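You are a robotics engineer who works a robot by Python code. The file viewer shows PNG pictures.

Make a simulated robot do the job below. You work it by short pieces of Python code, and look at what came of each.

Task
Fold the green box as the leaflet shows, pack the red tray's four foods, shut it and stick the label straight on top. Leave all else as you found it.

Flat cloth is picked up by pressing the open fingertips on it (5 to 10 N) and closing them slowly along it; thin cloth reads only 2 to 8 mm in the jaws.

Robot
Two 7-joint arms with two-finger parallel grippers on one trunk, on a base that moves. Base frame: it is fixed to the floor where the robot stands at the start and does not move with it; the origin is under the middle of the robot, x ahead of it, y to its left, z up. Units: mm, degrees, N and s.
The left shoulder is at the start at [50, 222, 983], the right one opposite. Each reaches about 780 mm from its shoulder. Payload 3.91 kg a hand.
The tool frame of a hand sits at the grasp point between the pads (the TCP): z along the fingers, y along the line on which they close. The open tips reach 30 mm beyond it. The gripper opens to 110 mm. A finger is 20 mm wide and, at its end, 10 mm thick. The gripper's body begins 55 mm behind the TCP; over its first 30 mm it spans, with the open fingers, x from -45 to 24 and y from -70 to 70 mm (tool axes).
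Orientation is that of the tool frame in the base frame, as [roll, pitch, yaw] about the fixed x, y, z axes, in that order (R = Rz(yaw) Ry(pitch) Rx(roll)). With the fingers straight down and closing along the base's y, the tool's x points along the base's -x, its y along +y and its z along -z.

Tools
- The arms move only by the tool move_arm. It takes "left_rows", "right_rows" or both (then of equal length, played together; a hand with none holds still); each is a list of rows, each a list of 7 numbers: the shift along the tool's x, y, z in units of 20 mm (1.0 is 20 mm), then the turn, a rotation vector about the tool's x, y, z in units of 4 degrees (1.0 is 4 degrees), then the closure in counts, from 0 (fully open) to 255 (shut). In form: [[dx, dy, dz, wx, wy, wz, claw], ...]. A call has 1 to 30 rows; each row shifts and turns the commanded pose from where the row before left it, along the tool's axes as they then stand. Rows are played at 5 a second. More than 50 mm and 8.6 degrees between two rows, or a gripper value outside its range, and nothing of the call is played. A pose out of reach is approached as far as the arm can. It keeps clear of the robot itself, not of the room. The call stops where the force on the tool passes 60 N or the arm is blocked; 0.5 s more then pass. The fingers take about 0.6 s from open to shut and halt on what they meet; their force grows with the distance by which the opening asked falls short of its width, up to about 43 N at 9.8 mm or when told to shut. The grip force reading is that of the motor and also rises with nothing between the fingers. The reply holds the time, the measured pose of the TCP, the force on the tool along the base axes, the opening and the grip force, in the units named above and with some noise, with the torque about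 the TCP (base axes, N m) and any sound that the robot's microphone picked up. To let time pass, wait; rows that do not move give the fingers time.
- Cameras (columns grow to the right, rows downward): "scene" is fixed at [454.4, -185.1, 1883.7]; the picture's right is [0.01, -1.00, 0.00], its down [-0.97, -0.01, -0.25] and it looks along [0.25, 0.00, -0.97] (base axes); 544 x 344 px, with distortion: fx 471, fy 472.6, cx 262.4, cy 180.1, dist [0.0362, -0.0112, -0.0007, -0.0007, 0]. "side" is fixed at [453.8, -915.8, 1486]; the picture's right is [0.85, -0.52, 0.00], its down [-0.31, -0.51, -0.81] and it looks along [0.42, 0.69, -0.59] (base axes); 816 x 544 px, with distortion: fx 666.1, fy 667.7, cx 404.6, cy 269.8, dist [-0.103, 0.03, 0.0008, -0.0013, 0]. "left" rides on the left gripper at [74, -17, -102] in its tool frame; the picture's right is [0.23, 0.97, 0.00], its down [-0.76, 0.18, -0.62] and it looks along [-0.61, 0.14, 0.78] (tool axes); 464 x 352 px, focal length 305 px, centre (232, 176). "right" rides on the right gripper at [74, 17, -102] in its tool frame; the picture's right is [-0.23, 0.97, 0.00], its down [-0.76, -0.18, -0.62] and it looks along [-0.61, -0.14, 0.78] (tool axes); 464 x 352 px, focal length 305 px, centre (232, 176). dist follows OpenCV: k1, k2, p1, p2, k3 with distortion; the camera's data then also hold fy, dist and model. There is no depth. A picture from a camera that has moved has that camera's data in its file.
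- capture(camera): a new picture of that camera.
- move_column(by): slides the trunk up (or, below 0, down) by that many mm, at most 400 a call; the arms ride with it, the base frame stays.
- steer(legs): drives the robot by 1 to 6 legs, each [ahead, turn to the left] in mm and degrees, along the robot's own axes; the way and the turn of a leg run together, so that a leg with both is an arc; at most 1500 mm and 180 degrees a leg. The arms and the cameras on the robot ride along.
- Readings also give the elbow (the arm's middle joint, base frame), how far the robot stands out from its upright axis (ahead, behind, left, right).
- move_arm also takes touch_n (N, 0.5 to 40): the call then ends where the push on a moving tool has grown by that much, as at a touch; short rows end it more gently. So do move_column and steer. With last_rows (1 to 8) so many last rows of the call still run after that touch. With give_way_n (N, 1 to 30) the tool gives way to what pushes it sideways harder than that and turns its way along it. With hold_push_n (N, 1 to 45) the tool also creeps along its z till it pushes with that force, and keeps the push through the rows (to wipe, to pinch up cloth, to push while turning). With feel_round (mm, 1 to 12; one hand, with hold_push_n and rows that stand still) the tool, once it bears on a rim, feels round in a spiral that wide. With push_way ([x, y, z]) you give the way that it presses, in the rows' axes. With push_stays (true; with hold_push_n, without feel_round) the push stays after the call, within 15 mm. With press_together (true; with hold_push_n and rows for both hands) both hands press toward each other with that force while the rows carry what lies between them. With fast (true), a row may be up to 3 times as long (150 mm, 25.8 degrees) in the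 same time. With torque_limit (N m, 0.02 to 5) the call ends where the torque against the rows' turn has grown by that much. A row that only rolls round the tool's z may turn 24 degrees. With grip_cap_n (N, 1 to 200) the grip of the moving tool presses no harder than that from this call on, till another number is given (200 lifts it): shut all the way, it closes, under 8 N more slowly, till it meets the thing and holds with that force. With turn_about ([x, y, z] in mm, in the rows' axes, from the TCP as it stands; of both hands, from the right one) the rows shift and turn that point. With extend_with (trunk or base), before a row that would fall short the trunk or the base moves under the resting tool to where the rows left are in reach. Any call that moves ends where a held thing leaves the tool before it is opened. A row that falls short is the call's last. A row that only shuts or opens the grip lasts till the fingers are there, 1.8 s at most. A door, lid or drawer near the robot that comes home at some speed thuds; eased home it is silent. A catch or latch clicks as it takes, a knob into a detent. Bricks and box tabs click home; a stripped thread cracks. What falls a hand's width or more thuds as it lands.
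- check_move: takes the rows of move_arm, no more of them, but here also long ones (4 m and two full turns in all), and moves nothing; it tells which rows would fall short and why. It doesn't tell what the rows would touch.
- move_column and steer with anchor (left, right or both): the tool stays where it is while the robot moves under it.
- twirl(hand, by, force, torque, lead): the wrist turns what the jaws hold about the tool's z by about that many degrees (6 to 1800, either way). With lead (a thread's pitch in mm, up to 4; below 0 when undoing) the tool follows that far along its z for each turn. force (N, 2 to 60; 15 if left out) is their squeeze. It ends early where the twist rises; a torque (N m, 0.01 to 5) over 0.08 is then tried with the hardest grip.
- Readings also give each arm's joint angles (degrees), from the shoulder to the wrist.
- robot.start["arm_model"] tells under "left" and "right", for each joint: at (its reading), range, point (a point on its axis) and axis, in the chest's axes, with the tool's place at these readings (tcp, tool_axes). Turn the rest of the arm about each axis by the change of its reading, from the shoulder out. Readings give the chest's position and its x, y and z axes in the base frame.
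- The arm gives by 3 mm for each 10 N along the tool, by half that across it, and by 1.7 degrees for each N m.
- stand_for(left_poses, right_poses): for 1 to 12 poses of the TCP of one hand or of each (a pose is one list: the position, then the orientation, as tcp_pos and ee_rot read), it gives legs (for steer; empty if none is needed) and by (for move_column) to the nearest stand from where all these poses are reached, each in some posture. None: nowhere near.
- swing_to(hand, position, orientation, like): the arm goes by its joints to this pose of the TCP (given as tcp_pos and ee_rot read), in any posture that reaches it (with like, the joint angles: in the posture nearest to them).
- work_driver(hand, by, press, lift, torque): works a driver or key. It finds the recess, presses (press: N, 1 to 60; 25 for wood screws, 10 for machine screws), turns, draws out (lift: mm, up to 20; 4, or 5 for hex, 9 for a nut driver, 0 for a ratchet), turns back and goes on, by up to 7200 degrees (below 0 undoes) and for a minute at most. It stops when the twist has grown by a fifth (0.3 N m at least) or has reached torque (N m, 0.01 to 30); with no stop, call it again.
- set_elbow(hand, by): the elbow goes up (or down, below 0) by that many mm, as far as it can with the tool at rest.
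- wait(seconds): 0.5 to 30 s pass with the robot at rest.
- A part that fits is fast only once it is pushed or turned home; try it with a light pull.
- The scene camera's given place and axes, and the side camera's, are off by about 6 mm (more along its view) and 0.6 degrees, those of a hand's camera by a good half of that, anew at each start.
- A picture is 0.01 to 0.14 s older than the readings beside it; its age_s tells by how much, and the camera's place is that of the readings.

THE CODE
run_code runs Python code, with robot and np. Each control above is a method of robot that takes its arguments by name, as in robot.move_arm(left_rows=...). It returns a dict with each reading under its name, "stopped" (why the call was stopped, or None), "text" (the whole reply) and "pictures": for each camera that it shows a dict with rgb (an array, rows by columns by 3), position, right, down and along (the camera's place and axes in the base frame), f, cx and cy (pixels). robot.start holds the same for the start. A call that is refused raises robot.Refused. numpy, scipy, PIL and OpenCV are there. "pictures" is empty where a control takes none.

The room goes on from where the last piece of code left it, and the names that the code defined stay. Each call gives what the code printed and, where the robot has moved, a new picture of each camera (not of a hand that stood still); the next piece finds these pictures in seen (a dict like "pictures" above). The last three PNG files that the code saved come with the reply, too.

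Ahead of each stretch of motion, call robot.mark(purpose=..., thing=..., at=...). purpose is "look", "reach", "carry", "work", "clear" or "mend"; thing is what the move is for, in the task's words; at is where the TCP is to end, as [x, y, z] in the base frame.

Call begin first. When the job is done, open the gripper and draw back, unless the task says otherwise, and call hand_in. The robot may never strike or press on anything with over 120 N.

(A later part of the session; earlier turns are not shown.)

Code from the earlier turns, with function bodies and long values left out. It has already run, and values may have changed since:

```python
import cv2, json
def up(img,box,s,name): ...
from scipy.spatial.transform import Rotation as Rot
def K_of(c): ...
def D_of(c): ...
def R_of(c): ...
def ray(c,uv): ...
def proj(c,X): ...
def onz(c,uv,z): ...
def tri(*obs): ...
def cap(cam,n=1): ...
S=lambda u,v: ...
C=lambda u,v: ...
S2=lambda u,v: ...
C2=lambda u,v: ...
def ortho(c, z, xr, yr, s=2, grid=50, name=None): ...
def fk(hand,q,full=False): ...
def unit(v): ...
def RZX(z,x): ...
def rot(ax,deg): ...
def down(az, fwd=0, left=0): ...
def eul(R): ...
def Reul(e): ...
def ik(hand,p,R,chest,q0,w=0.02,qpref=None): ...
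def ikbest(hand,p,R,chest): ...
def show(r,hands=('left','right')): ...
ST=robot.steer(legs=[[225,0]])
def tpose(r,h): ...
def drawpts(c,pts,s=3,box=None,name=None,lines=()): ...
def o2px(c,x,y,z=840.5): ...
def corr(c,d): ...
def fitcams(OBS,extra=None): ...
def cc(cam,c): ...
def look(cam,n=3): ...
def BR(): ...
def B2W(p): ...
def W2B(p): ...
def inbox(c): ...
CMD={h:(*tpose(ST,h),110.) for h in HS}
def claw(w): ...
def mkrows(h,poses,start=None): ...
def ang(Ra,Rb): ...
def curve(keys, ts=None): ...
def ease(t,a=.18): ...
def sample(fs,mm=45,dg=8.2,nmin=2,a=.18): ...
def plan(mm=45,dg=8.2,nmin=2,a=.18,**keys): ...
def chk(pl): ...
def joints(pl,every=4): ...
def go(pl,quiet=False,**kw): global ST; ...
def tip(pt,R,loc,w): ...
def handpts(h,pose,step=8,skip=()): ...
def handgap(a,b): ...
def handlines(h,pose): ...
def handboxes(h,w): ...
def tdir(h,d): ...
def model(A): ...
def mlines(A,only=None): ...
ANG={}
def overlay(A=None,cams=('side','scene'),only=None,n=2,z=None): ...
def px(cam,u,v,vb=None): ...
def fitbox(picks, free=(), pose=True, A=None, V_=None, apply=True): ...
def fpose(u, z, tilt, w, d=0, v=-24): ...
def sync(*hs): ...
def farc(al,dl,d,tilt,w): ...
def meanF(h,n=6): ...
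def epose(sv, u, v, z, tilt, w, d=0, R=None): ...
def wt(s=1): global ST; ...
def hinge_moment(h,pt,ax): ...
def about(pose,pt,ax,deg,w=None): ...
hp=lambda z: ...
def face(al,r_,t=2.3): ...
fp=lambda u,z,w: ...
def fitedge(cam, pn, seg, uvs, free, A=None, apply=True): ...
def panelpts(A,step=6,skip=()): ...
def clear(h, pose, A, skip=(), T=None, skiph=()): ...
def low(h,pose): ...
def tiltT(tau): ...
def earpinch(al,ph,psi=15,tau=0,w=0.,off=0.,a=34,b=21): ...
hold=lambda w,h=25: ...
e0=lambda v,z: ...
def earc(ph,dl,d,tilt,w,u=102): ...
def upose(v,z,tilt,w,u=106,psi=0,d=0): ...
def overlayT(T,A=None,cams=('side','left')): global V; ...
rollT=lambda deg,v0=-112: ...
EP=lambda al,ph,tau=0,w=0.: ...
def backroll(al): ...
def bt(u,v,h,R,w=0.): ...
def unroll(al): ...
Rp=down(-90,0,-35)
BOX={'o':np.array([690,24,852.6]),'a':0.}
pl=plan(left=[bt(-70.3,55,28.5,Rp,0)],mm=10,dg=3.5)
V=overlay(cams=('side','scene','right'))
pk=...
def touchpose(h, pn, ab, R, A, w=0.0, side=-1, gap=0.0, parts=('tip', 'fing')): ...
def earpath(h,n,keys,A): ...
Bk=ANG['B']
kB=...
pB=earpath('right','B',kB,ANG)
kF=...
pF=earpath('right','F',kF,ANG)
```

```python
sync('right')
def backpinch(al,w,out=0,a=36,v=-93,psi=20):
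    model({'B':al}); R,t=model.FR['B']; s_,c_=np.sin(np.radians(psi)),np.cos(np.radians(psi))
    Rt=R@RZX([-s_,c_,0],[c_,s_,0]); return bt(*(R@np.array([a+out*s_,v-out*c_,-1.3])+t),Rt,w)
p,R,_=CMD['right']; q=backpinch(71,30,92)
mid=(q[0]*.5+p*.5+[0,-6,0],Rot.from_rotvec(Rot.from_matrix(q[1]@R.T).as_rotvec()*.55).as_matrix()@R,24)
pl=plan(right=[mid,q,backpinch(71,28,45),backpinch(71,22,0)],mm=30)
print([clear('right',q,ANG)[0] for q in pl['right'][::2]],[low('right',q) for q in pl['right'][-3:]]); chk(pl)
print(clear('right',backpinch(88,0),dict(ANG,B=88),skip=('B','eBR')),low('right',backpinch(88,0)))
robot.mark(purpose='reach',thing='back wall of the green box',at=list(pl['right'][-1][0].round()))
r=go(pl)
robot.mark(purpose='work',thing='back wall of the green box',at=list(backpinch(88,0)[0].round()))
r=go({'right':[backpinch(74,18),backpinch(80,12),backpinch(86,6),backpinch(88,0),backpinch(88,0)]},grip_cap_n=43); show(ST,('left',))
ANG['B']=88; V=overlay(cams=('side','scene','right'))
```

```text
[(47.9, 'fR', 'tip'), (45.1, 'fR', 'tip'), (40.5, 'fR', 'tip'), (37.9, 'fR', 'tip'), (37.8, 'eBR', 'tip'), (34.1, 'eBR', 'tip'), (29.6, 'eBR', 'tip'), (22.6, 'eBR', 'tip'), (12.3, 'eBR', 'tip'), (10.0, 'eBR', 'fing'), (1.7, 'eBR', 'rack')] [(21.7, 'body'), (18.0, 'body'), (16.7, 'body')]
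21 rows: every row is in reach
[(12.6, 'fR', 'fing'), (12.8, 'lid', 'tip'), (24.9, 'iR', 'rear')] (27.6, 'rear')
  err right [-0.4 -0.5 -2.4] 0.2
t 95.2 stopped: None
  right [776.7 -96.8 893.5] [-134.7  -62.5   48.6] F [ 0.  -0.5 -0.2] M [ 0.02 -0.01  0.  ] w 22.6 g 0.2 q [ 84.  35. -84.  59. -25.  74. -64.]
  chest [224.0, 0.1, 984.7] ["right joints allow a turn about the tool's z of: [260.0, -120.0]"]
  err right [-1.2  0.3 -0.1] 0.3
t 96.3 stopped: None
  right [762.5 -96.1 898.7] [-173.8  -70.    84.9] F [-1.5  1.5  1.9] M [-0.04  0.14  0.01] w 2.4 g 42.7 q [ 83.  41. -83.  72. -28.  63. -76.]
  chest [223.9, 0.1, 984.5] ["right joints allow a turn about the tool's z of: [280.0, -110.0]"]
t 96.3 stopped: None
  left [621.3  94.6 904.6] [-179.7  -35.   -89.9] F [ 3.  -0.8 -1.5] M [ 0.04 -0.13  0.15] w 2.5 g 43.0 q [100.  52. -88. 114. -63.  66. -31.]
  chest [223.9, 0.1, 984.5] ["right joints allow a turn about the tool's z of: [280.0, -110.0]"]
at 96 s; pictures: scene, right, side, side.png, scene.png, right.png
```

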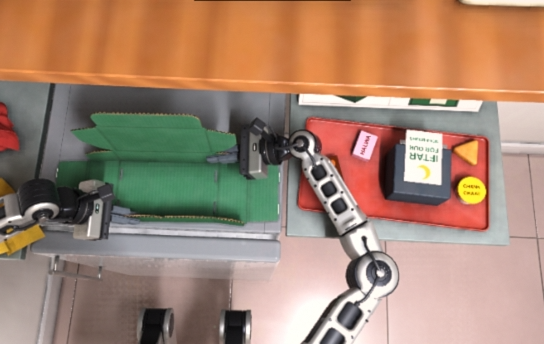

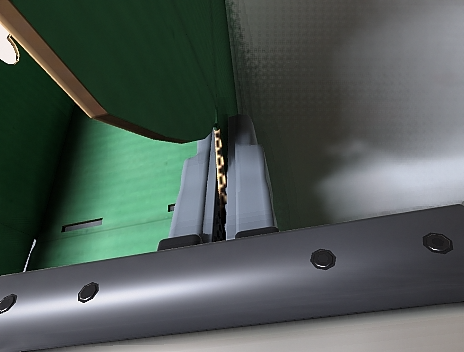

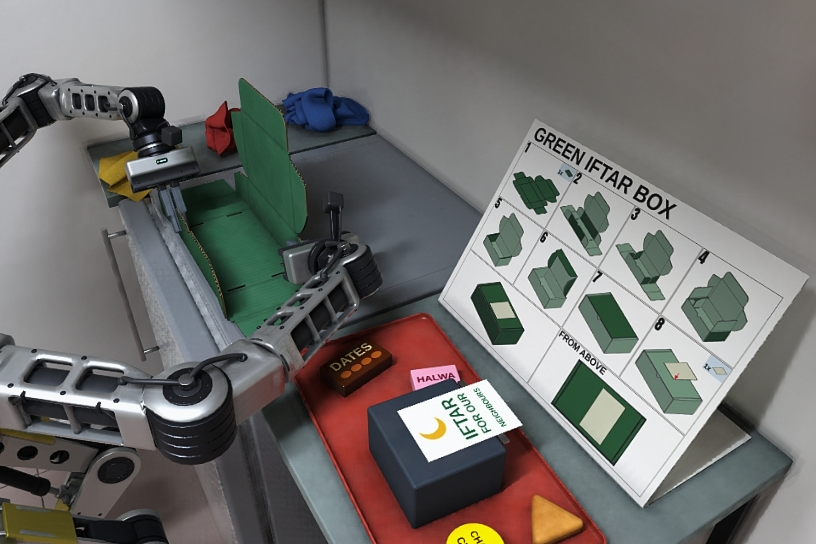

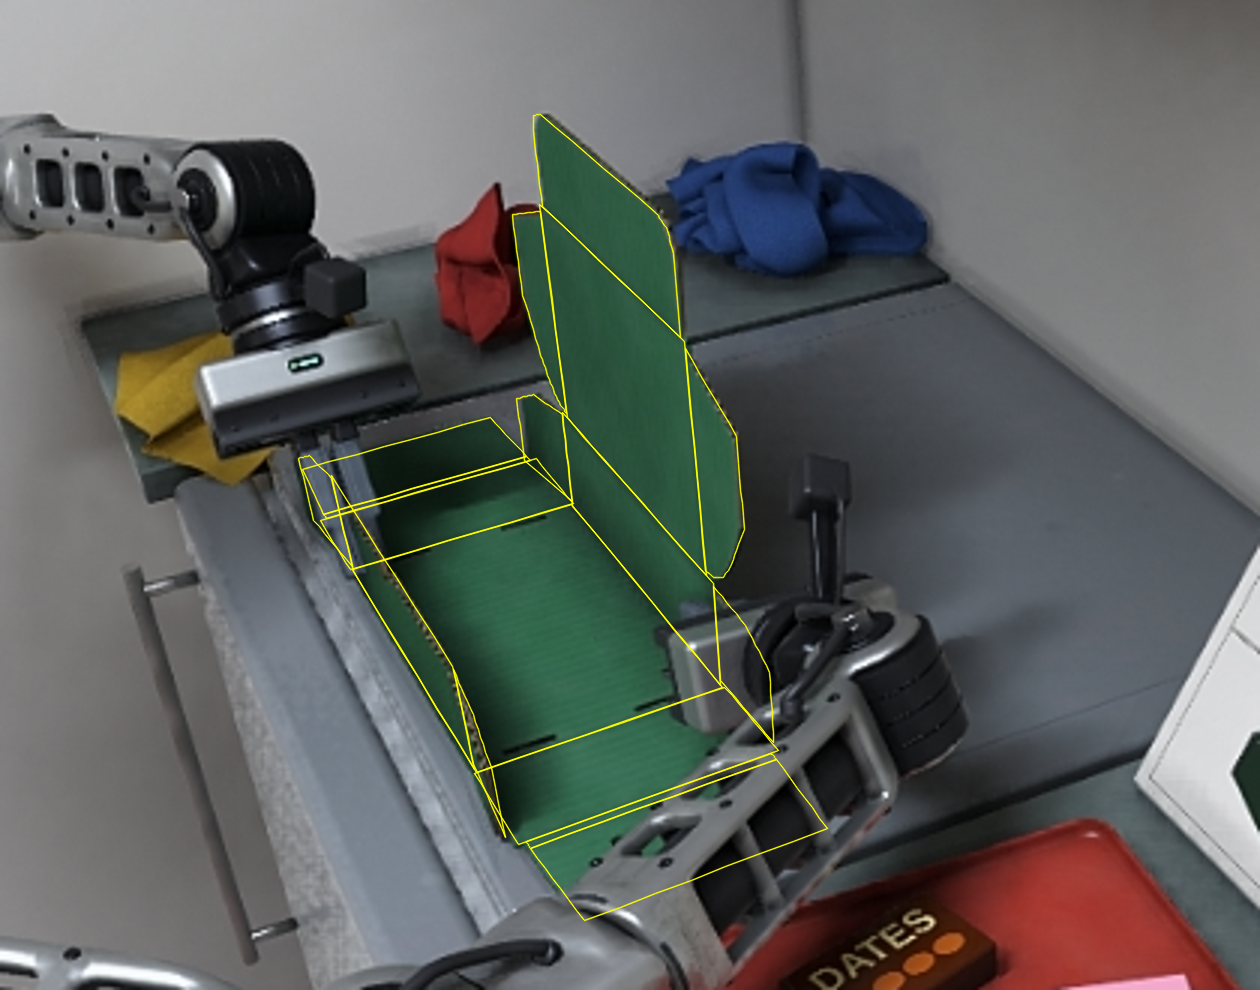

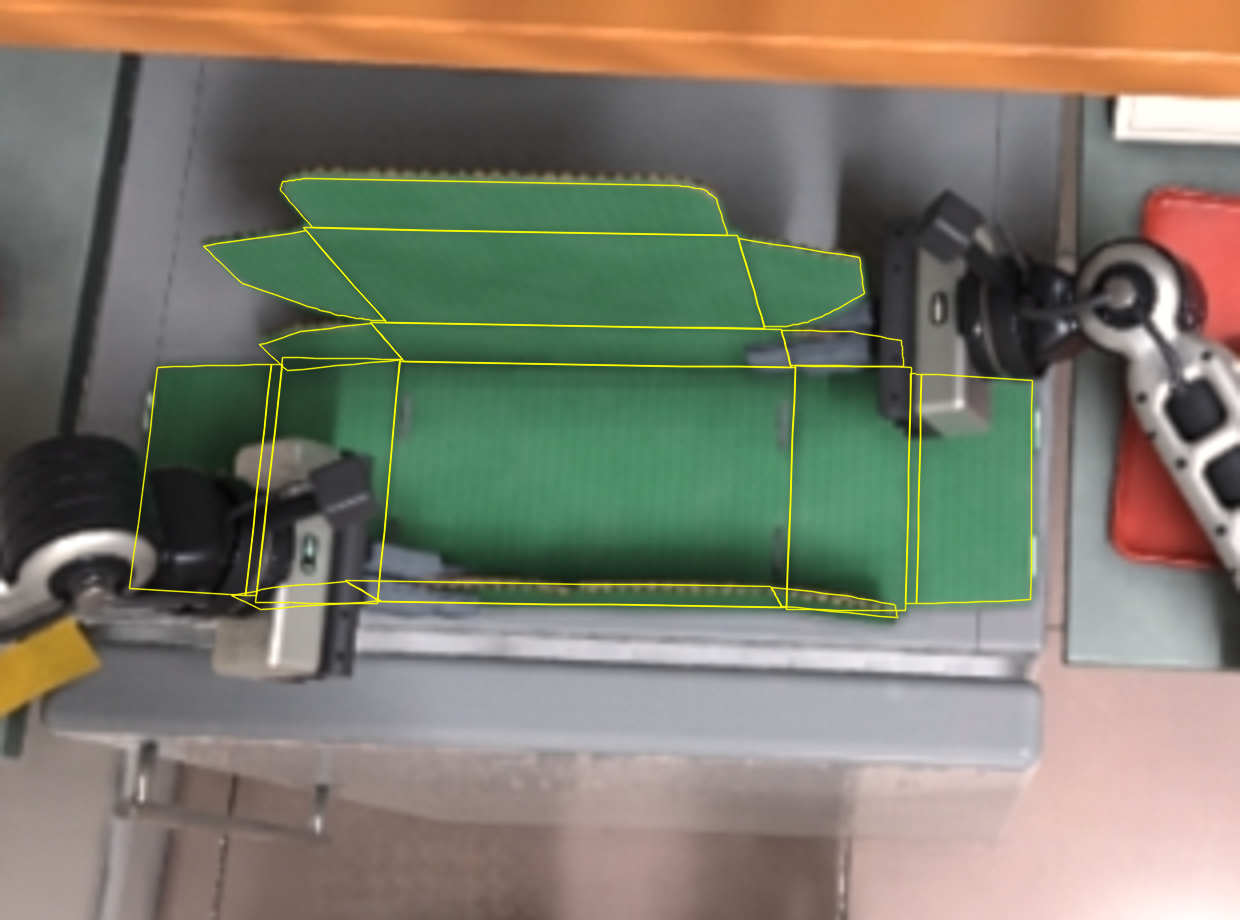

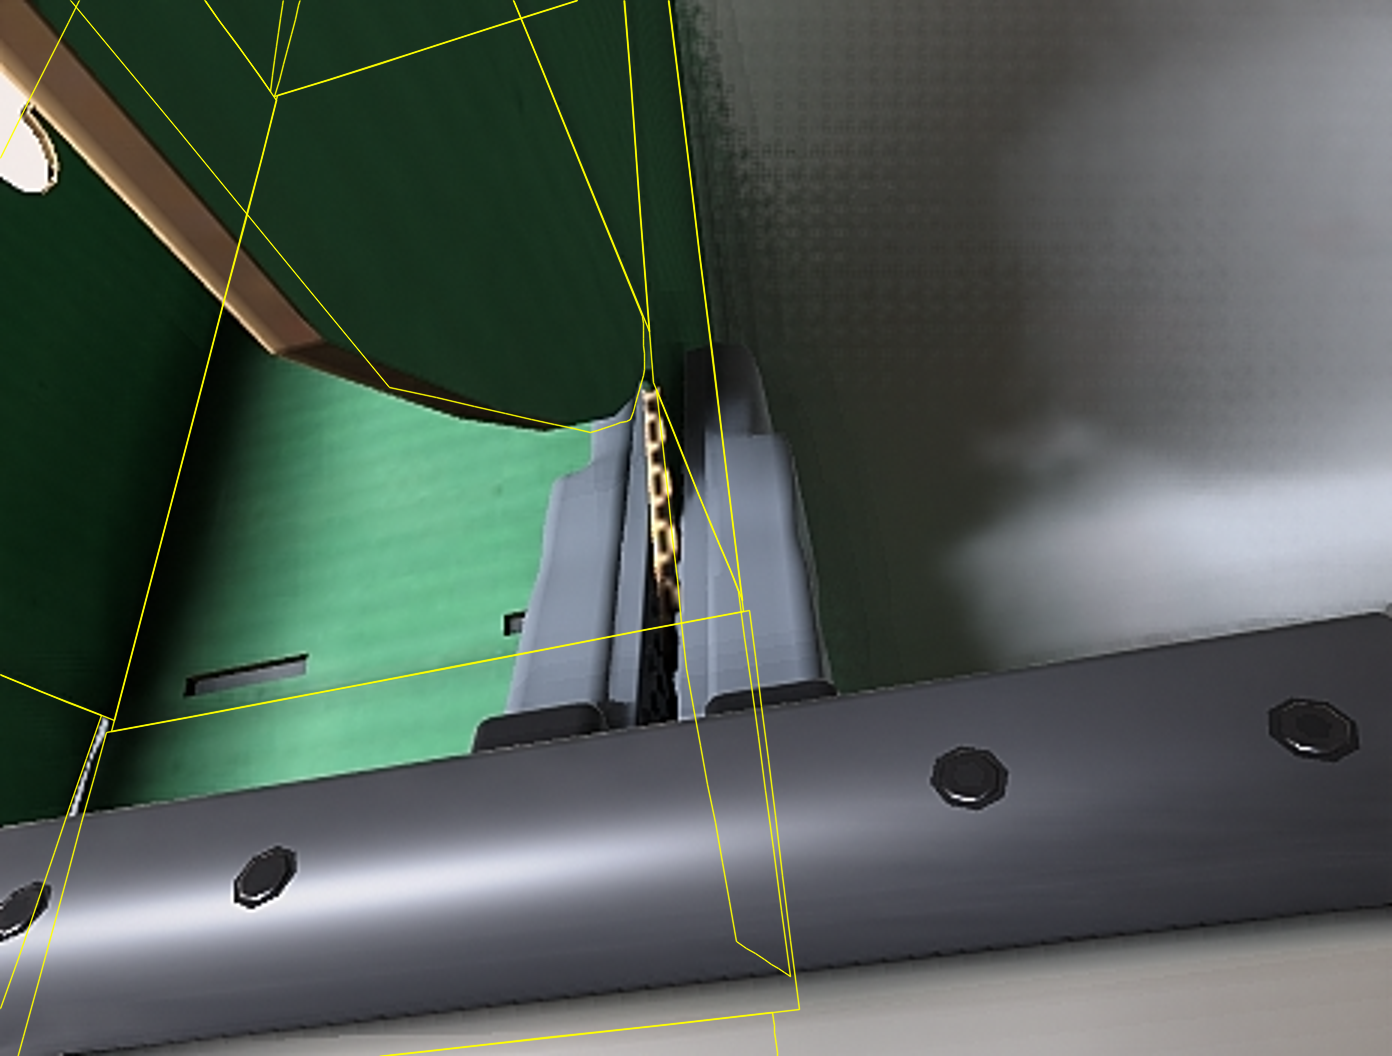

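```python
def earpath(h,n,keys,A):
    sv=1 if h=='left' else -1; su=1 if n=='B' else -1; pn='e'+n+('L' if sv>0 else 'R')
    return [touchpose(h,pn,(su*a,sv*b),down(az,f,-sv*l),dict(A,**{pn:ph},**({n:wa} if wa else {})),gap=g) for ph,a,b,az,f,l,g,wa in keys]
ANG['F']=81
kF=[(-5,22,46,-90,5,33,8,81),(25,22,47,-85,5,32,0,86),(55,22,48,-75,5,30,0,85),(85,22,48,-62,4,26,0,82),(112,22,49,-48,3,20,0,79),(136,22,50,-35,0,14,0,77),(157,22,51,-25,-3,10,0,76)]
pF=earpath('left','F',kF,ANG)
for k,q in zip(kF,pF): print(k[0],W2B(q[0]+q[1]@[0,0,30]).round(),low('left',q),clear('left',q,dict(ANG,F=k[7],eFL=k[0]),skip=('eFL',)),round(handgap(q,CMD['right'])))
p,R,_=CMD['left']
pl0=plan(left=[bt(-74,72,52,Rp,32),bt(-80,105,80,Rp,24),bt(-104,140,62,down(-90,4,-34),4),pF[0]],mm=30)
pl0['left']=[(p,R,16.),(p+[-2,0,3],R,30.)]+pl0['left']
CM=dict(CMD); CMD['left']=pF[0]; pl1=plan(left=pF[1:],mm=22); CMD.update(CM)
print([clear('left',q,ANG)[0] for q in pl0['left'][1:]])
chk({'left':pl0['left']+pl1['left']})
robot.mark(purpose='reach',thing='front left ear of the green box',at=list(pF[0][0].round()))
r=go(pl0)
robot.mark(purpose='work',thing='front left ear of the green box',at=list(pF[-1][0].round()))
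r=go(pl1); wt(1.5); show(ST)
ANG.update(F=76,eFL=157); V=overlay(cams=('side','scene','left'))
```

```text
-5 [-106.  153.   16.] (12.8, 'tip') [(27.7, 'oL', 'tip'), (35.1, 'sL', 'tip'), (38.2, 'iL', 'tip')] 284
25 [-64. 159.  22.] (19.3, 'tip') [(16.9, 'oL', 'tip'), (19.7, 'sL', 'tip'), (23.0, 'iL', 'tip')] 268
55 [-40. 149.  25.] (21.6, 'tip') [(19.1, 'oL', 'tip'), (26.2, 'sL', 'tip'), (30.6, 'iL', 'tip')] 250
85 [-26. 128.  28.] (25.2, 'tip') [(22.7, 'oL', 'tip'), (29.0, 'fL', 'cam'), (31.5, 'base', 'tip')] 225
112 [-23. 105.  31.] (29.1, 'tip') [(9.1, 'fL', 'cam'), (9.1, 'lid', 'cam'), (17.9, 'tuck', 'cam')] 201
136 [-30.  83.  31.] (30.7, 'tip') [(1.0, 'lid', 'cam'), (4.4, 'tuck', 'cam'), (5.1, 'fL', 'cam')] 183
157 [-41.  69.  30.] (30.2, 'tip') [(0.3, 'lid', 'cam'), (12.6, 'fL', 'cam'), (13.4, 'tuck', 'cam')] 173
[(5.9, 'F', 'fing'), (-0.8, 'F', 'fing'), (9.2, 'F', 'tip'), (14.0, 'F', 'tip'), (6.7, 'eFL', 'tip'), (9.0, 'eFL', 'tip'), (7.9, 'eFL', 'fing'), (7.4, 'eFL', 'fing')]
24 rows: every row is in reach
  err left [-1.3 -1.  -1.2] 0.3
t 98.8 stopped: None
  left [579.8 191.6 892.9] [-174.7  -33.   -89.6] F [-0.3  0.9  0.2] M [-0.01  0.02  0.01] w 0.0 g 33.3 q [ 98.  74. -84. 125. -64.  70. -38.]
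  chest [223.9, 0.2, 984.5] ["left joints allow a turn about the tool's z of: [130.0, -210.0]"]
  err left [ 0.4 -2.3 -1.3] 0.2
t 102.2 stopped: None
  left [651.6  95.8 910.5] [169.6  -1.5 -24.8] F [-0.3  1.6  0.6] M [ 0.01 -0.02  0.02] w 0.0 g 32.9 q [112.  35. -98.  98. -64.  85.  37.]
  chest [223.9, 0.1, 985.0] ["left joints allow a turn about the tool's z of: [210.0, -160.0]"]
t 103.7 stopped: None
  left [651.7  95.9 910.5] [169.6  -1.5 -24.8] F [-0.5  0.2  0.1] M [0.03 0.   0.02] w 0.0 g 33.6 q [112.  35. -98.  98. -64.  85.  37.]
  right [763.5 -97.3 898. ] [-174.3  -69.9   85.4] F [-0.2 -0.6  3.4] M [-0.04  0.01  0.11] w 2.4 g 42.9 q [ 83.  41. -83.  72. -28.  63. -76.]
  chest [223.9, 0.1, 985.0] []
at 104 s; pictures: scene, left, side, side.png, scene.png, left.png
```

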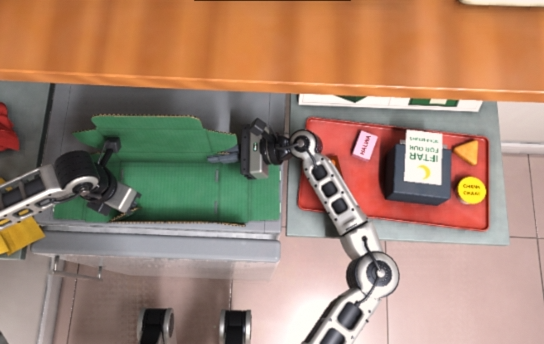

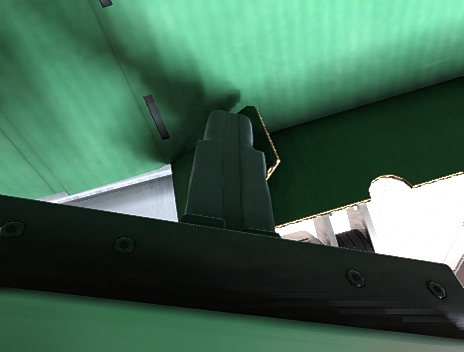

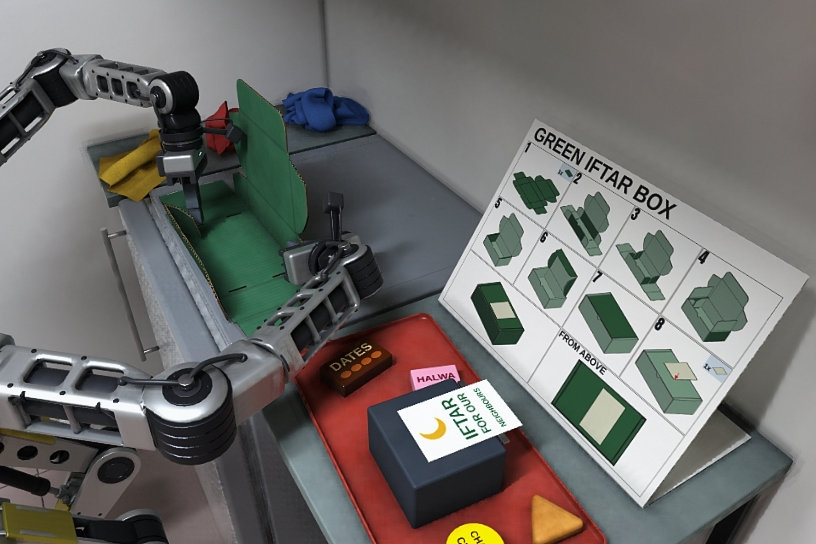

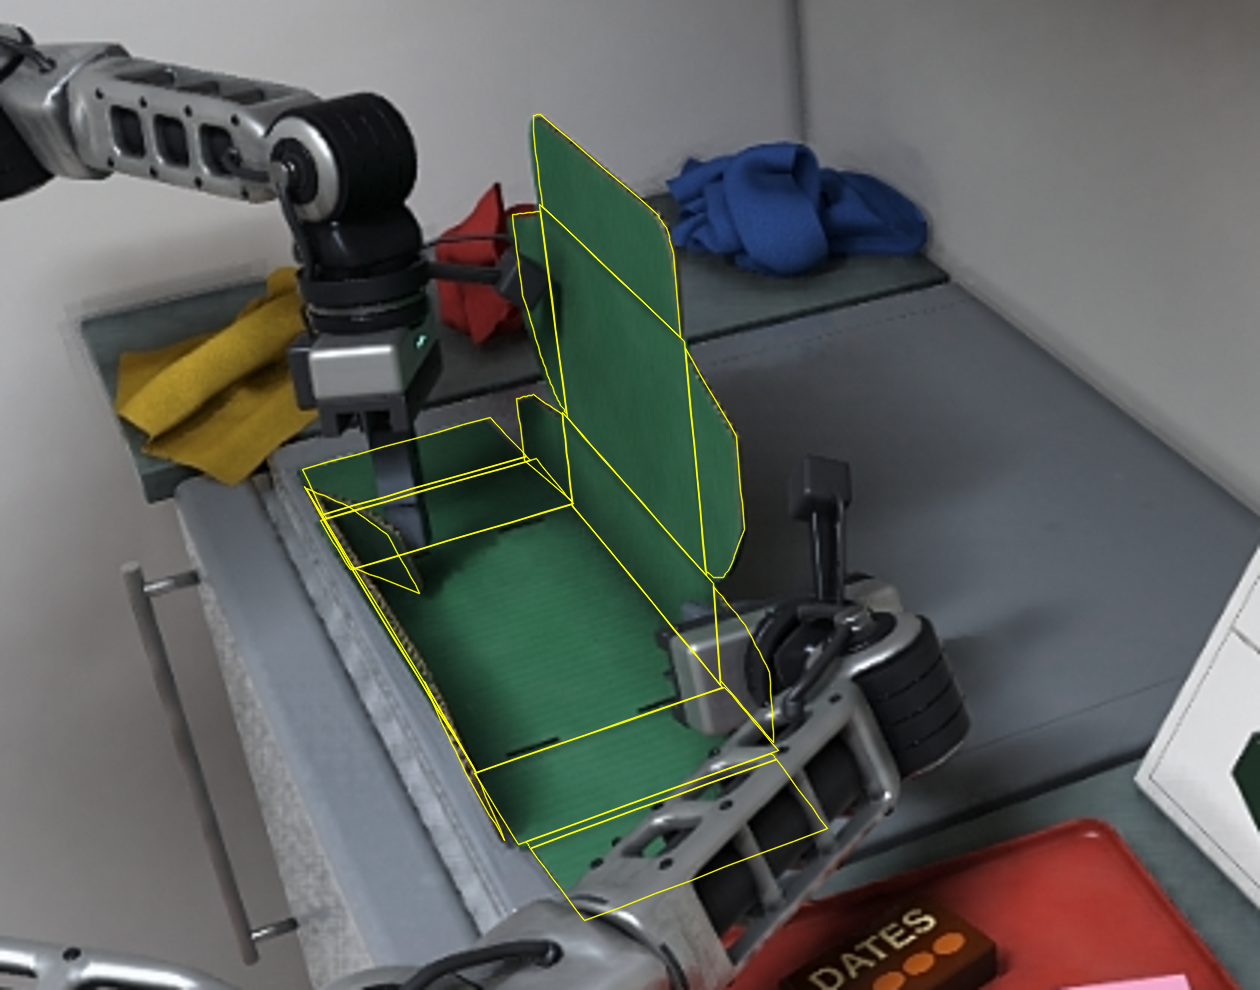

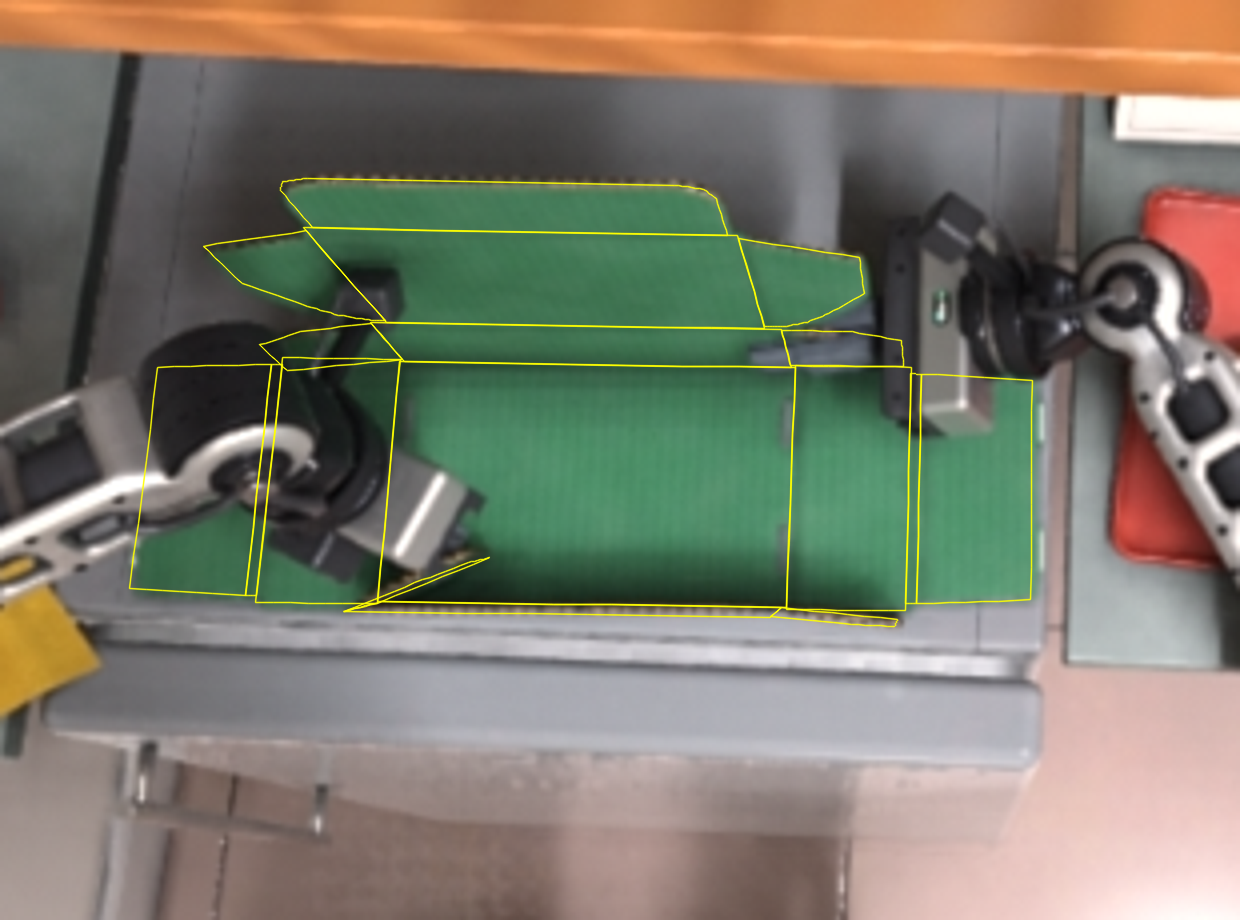

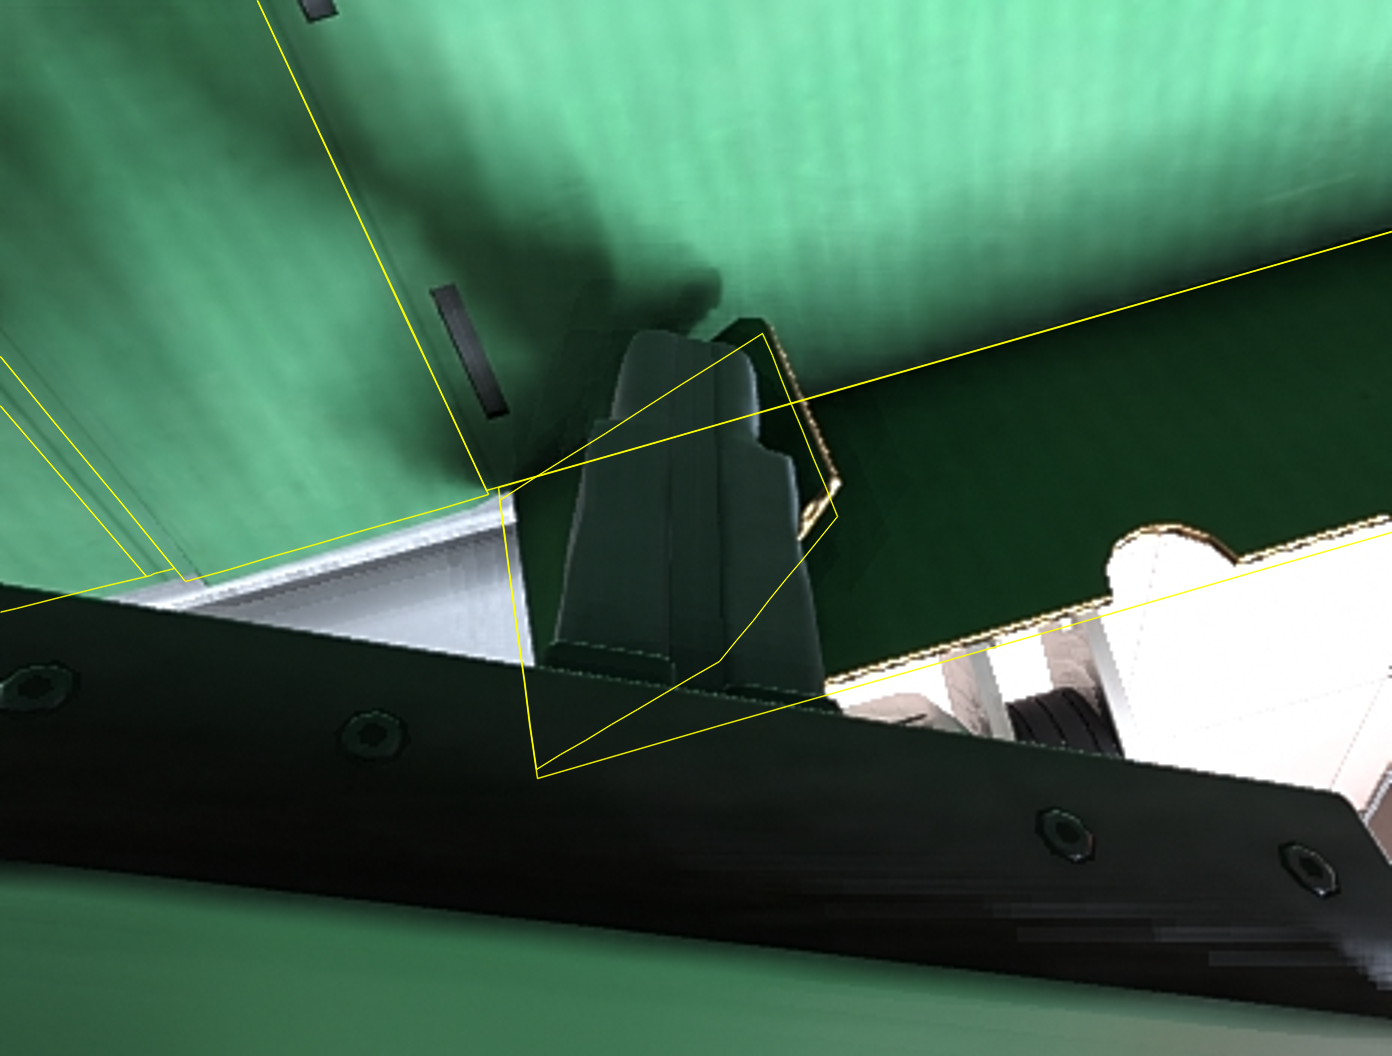

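```python
BOX['o'][:2]=B2W([.3,-1.3,0])[:2]
back=earpath('left','F',[(135,22,50,-24,6,15,0,78),(108,22,49,-20,11,24,0,80),(82,22,48,-15,12,34,2,81)],ANG)
A_=dict(ANG,F=81,eFL=83)
kB=[(7,22,46,0,4,54,8,0),(30,22,47,0,8,52,0,0),(58,22,48,0,16,47,0,0),(86,22,48,-5,25,39,0,0),(112,22,49,-10,32,30,0,0),(136,22,50,-15,36,22,0,0),(156,22,51,-20,38,16,0,0)]
pB=earpath('left','B',kB,A_)
for k,q in zip(kB,pB): print(k[0],W2B(q[0]+q[1]@[0,0,30]).round(),low('left',q),clear('left',q,dict(A_,eBL=k[0]),skip=('eBL',)),round(handgap(q,CMD['right'])))
pl0=plan(left=back+[bt(5,165,27,down(-8,10,-45)),bt(55,196,30,down(0,6,-53)),bt(93,190,28,down(0,4,-54)),pB[0]],mm=28)
print([(clear('left',q,A_,skip=('eFL',))[0]) for q in pl0['left']])
CM=dict(CMD); CMD['left']=pB[0]; pl1=plan(left=pB[1:],mm=22); CMD.update(CM)
print([(clear('left',q,A_,skip=('eBL',))[0]) for q in pl1['left']])
chk({'left':pl0['left']+pl1['left']})
```

```text
7 [ 85. 158.  21.] (15.5, 'tip') [(14.0, 'oL', 'tip'), (20.9, 'sL', 'tip'), (24.0, 'iL', 'tip')] 241
30 [ 59. 158.  22.] (16.2, 'tip') [(13.9, 'oL', 'tip'), (19.8, 'sL', 'tip'), (23.5, 'iL', 'tip')] 240
58 [ 37. 148.  23.] (16.5, 'tip') [(14.1, 'oL', 'tip'), (27.1, 'sL', 'fing'), (28.0, 'iL', 'fing')] 231
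86 [ 23. 126.  24.] (16.4, 'tip') [(12.9, 'eFL', 'fing'), (13.9, 'oL', 'tip'), (22.7, 'base', 'tip')] 211
112 [ 20. 103.  24.] (16.8, 'tip') [(-3.8, 'eFL', 'fing'), (14.3, 'base', 'tip'), (14.4, 'oL', 'tip')] 187
136 [26. 83. 24.] (17.7, 'tip') [(-0.2, 'eFL', 'body'), (9.2, 'F', 'rear'), (15.2, 'base', 'tip')] 165
156 [39. 68. 23.] (18.6, 'tip') [(-1.2, 'eFL', 'body'), (14.4, 'F', 'rear'), (16.0, 'base', 'tip')] 147
[(1.8, 'lid', 'cam'), (3.7, 'lid', 'cam'), (6.3, 'fL', 'cam'), (9.2, 'fL', 'cam'), (12.7, 'fL', 'cam'), (14.9, 'fL', 'cam'), (22.9, 'fL', 'cam'), (22.0, 'oL', 'tip'), (20.6, 'oL', 'tip'), (19.2, 'oL', 'tip'), (18.0, 'oL', 'tip'), (18.3, 'oL', 'tip'), (19.8, 'iL', 'tip'), (17.2, 'eBL', 'tip'), (14.0, 'eBL', 'tip'), (20.5, 'eBL', 'tip'), (16.4, 'eBL', 'tip'), (10.6, 'eBL', 'fing'), (7.2, 'eBL', 'fing')]
[(13.3, 'oL', 'tip'), (13.9, 'oL', 'tip'), (14.2, 'oL', 'tip'), (14.1, 'oL', 'tip'), (14.2, 'oL', 'tip'), (11.5, 'eFL', 'fing'), (1.3, 'eFL', 'fing'), (-3.4, 'eFL', 'fing'), (-4.3, 'eFL', 'fing'), (-1.4, 'eFL', 'fing'), (-2.1, 'eFL', 'body'), (-1.5, 'eFL', 'body'), (-1.2, 'eFL', 'body')]
32 rows: every row is in reach
at 104 s; pictures: scene, side
```

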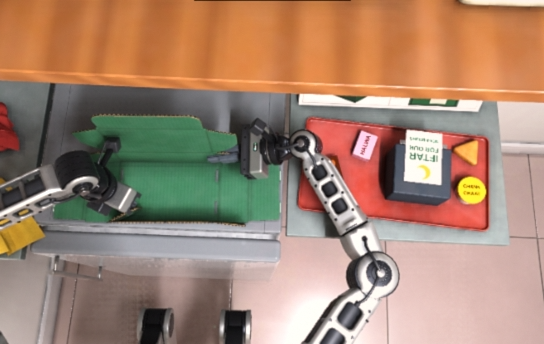

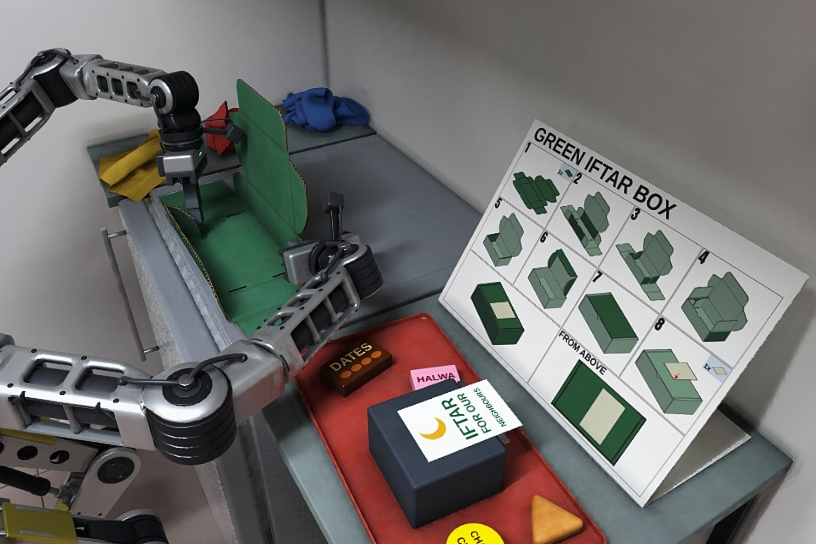

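```python
kB=[(7,28,46,0,4,54,8,0),(30,30,46,0,7,52,0,0),(58,34,45,-5,14,46,0,0),(86,38,44,-15,21,38,0,0),(112,40,45,-28,26,29,0,0),(136,40,48,-40,29,21,0,0),(156,40,50,-50,31,15,0,0)]
pB=earpath('left','B',kB,A_)
pl0=plan(left=back+[bt(5,165,29,down(-8,10,-45)),bt(55,196,34,down(0,6,-53)),bt(93,190,33,down(0,4,-54)),pB[0]],mm=28)
CM=dict(CMD); CMD['left']=pB[0]; pl1=plan(left=pB[1:],mm=22); CMD.update(CM)
cl=[(clear('left',q,A_,skip=('eBL',))[0]) for q in pl1['left']]; print(cl,round(handgap(pB[-1],CMD['right'])))
chk({'left':pl0['left']+pl1['left']})
if min(c[0] for c in cl)>4:
    robot.mark(purpose='reach',thing='back left ear of the green box',at=list(pB[0][0].round()))
    r=go(pl0)
    robot.mark(purpose='work',thing='back left ear of the green box',at=list(pB[-1][0].round()))
    r=go(pl1); wt(1.5); show(ST)
    ANG.update(F=81,eFL=83,eBL=156); V=overlay(cams=('side','scene','left'))
```

```text
[(20.1, 'oL', 'tip'), (22.3, 'oL', 'tip'), (24.8, 'oL', 'tip'), (26.9, 'oL', 'tip'), (25.5, 'eFL', 'fing'), (16.6, 'eFL', 'fing'), (12.6, 'eFL', 'fing'), (11.5, 'eFL', 'fing'), (13.5, 'eFL', 'fing'), (18.6, 'eFL', 'fing'), (18.9, 'lid', 'cam'), (20.0, 'tuck', 'cam'), (20.6, 'tuck', 'cam'), (20.2, 'B', 'tip')] 146
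33 rows: every row is in reach
  err left [ 0.5 -0.3 -1.4] 0.1
t 107.7 stopped: None
  left [773.5 205.6 896.2] [126.   -2.3   3.6] F [ 0.7  0.1 -0.1] M [ 0.    0.05 -0.01] w 0.0 g 33.2 q [ 93.  50. -91.  69. -38.  71.  14.]
  chest [222.5, -0.6, 986.5] ["left joints allow a turn about the tool's z of: [190.0, -180.0]"]
  err left [-0.1 -0.2  0.1] 0.1
t 110.8 stopped: None
  left [713.3  98.9 918.6] [-165.5  -31.1  -49.5] F [-0.3  0.3 -0.3] M [0.01 0.02 0.05] w 0.0 g 33.3 q [ 118.   40. -105.  111.  -96.   62.   30.]
  chest [223.0, 0.4, 985.1] ["left joints allow a turn about the tool's z of: [200.0, -140.0]"]
t 112.3 stopped: None
  left [713.2  98.8 918.6] [-165.8  -31.2  -49.4] F [0.  0.6 0.2] M [0.02 0.02 0.02] w 0.0 g 32.5 q [ 118.   40. -105.  111.  -96.   62.   30.]
  right [763.2 -97.1 898. ] [-173.7  -70.    84.4] F [-0.6 -0.3  3. ] M [ 0.01  0.07 -0.02] w 2.4 g 43.2 q [ 83.  41. -83.  72. -28.  63. -76.]
  chest [223.0, 0.4, 985.1] []
at 112 s; pictures: scene, left, side, side.png, scene.png, left.png
```

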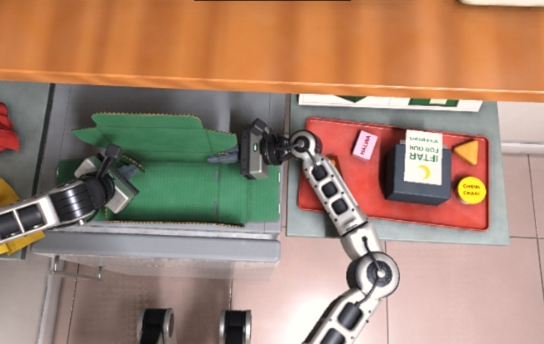

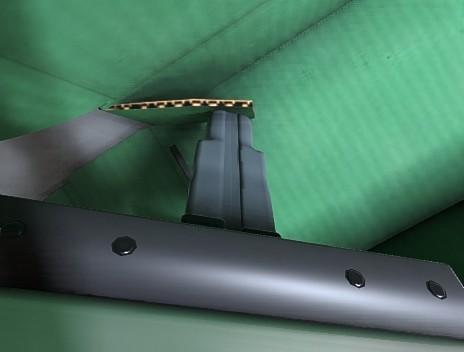

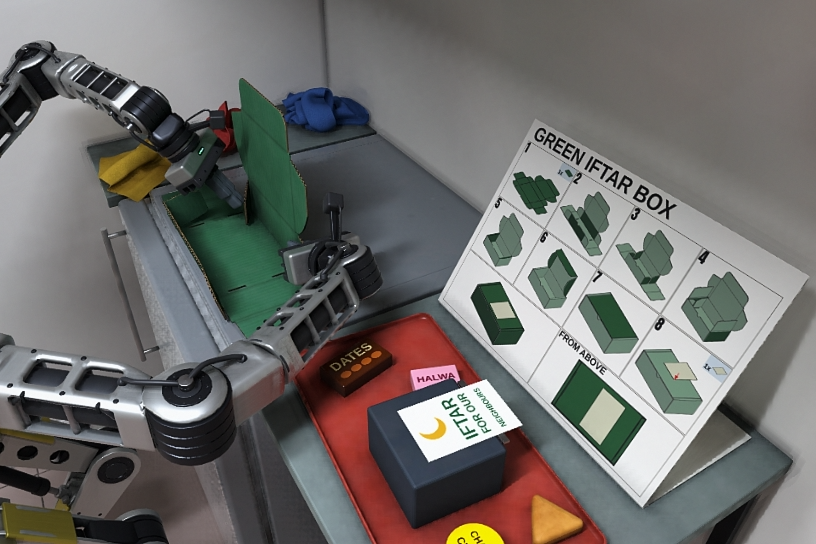

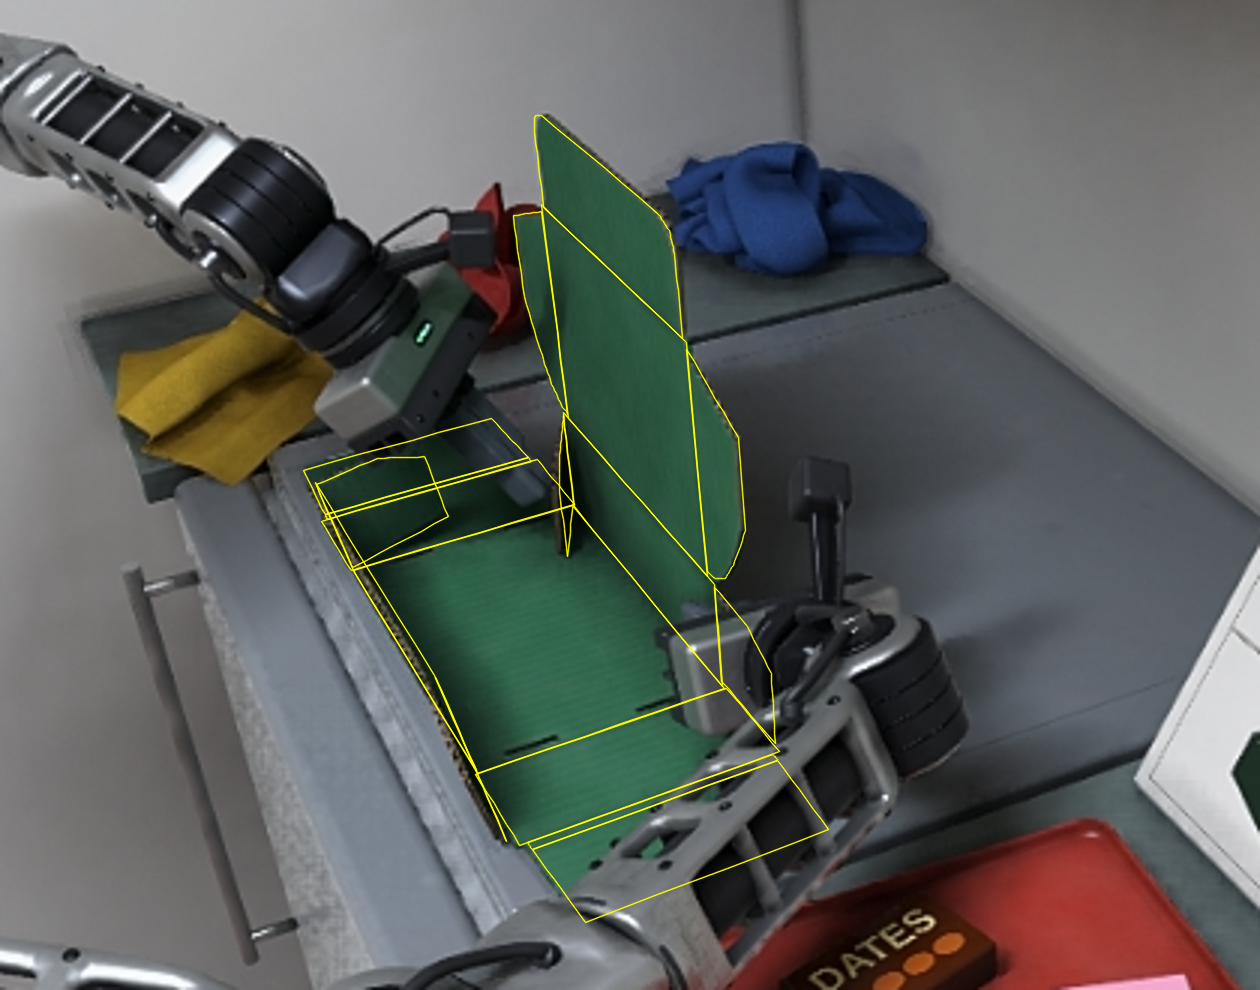

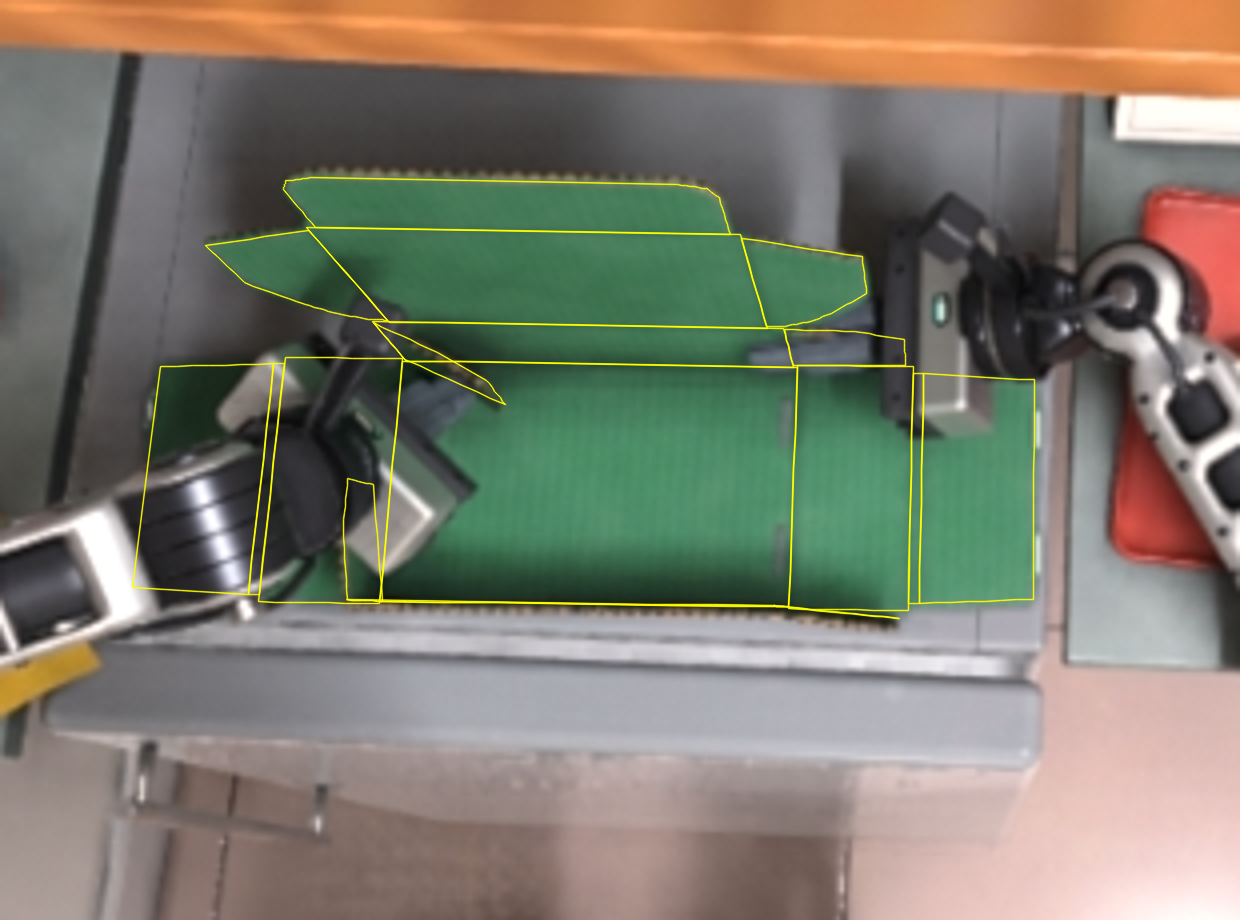

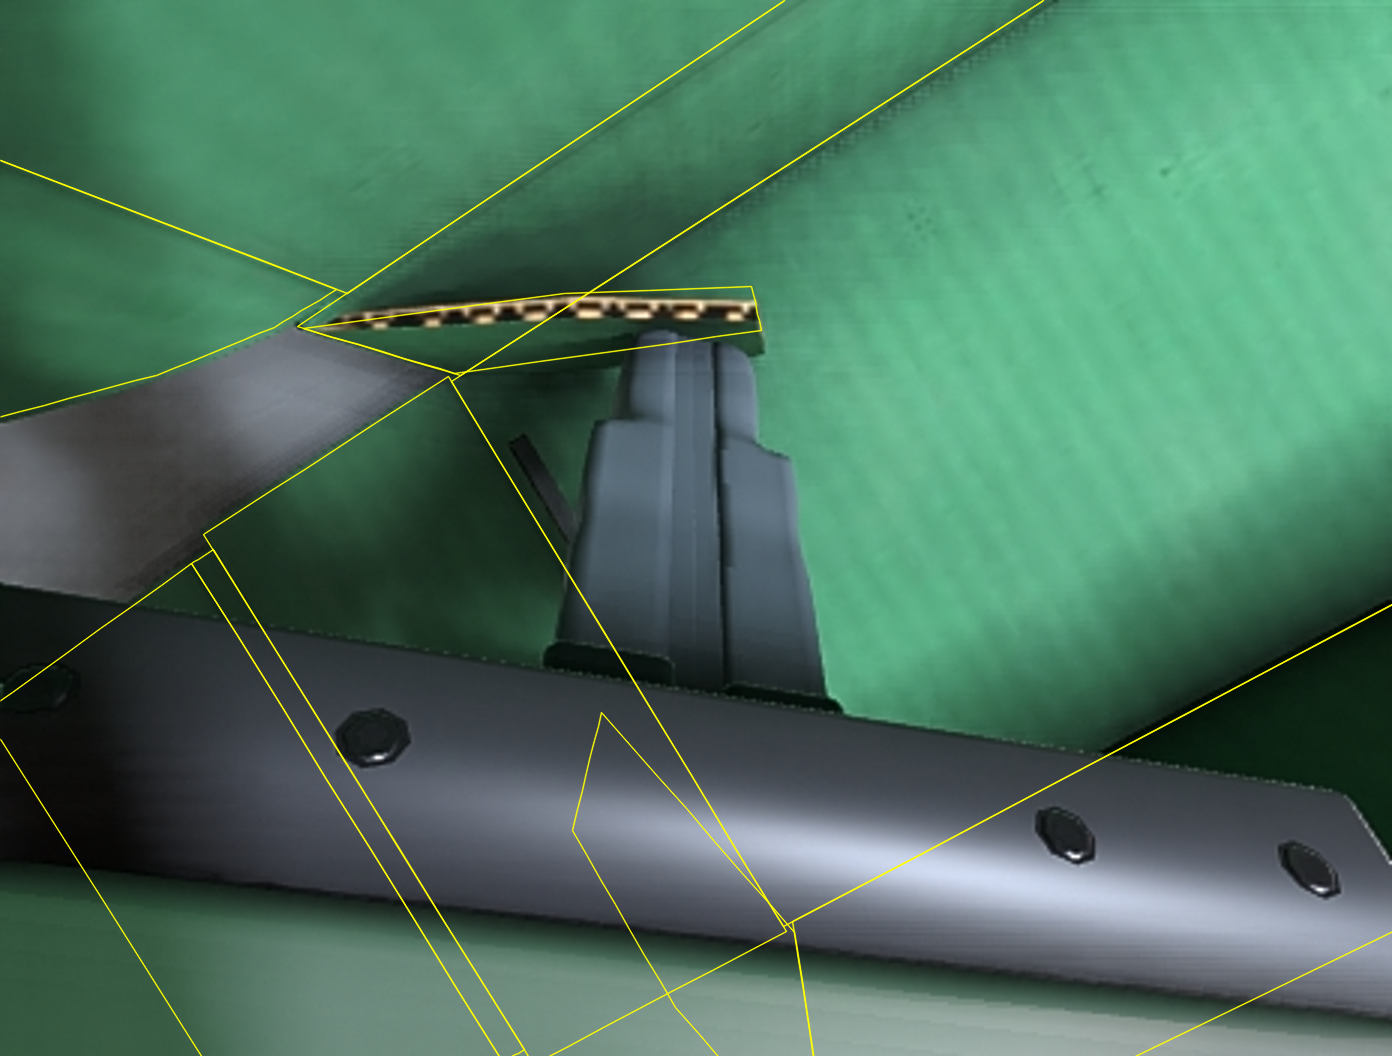

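```python
print(kB if 'kB' in globals() else None)
print(kF if 'kF' in globals() else None)
V=overlay(ANG,('side','scene','left'))
```

```text
[(7, 28, 46, 0, 4, 54, 8, 0), (30, 30, 46, 0, 7, 52, 0, 0), (58, 34, 45, -5, 14, 46, 0, 0), (86, 38, 44, -15, 21, 38, 0, 0), (112, 40, 45, -28, 26, 29, 0, 0), (136, 40, 48, -40, 29, 21, 0, 0), (156, 40, 50, -50, 31, 15, 0, 0)]
[(-5, 22, 46, -90, 5, 33, 8, 81), (25, 22, 47, -85, 5, 32, 0, 86), (55, 22, 48, -75, 5, 30, 0, 85), (85, 22, 48, -62, 4, 26, 0, 82), (112, 22, 49, -48, 3, 20, 0, 79), (136, 22, 50, -35, 0, 14, 0, 77), (157, 22, 51, -25, -3, 10, 0, 76)]
at 112 s; pictures: side.png, scene.png, left.png
```

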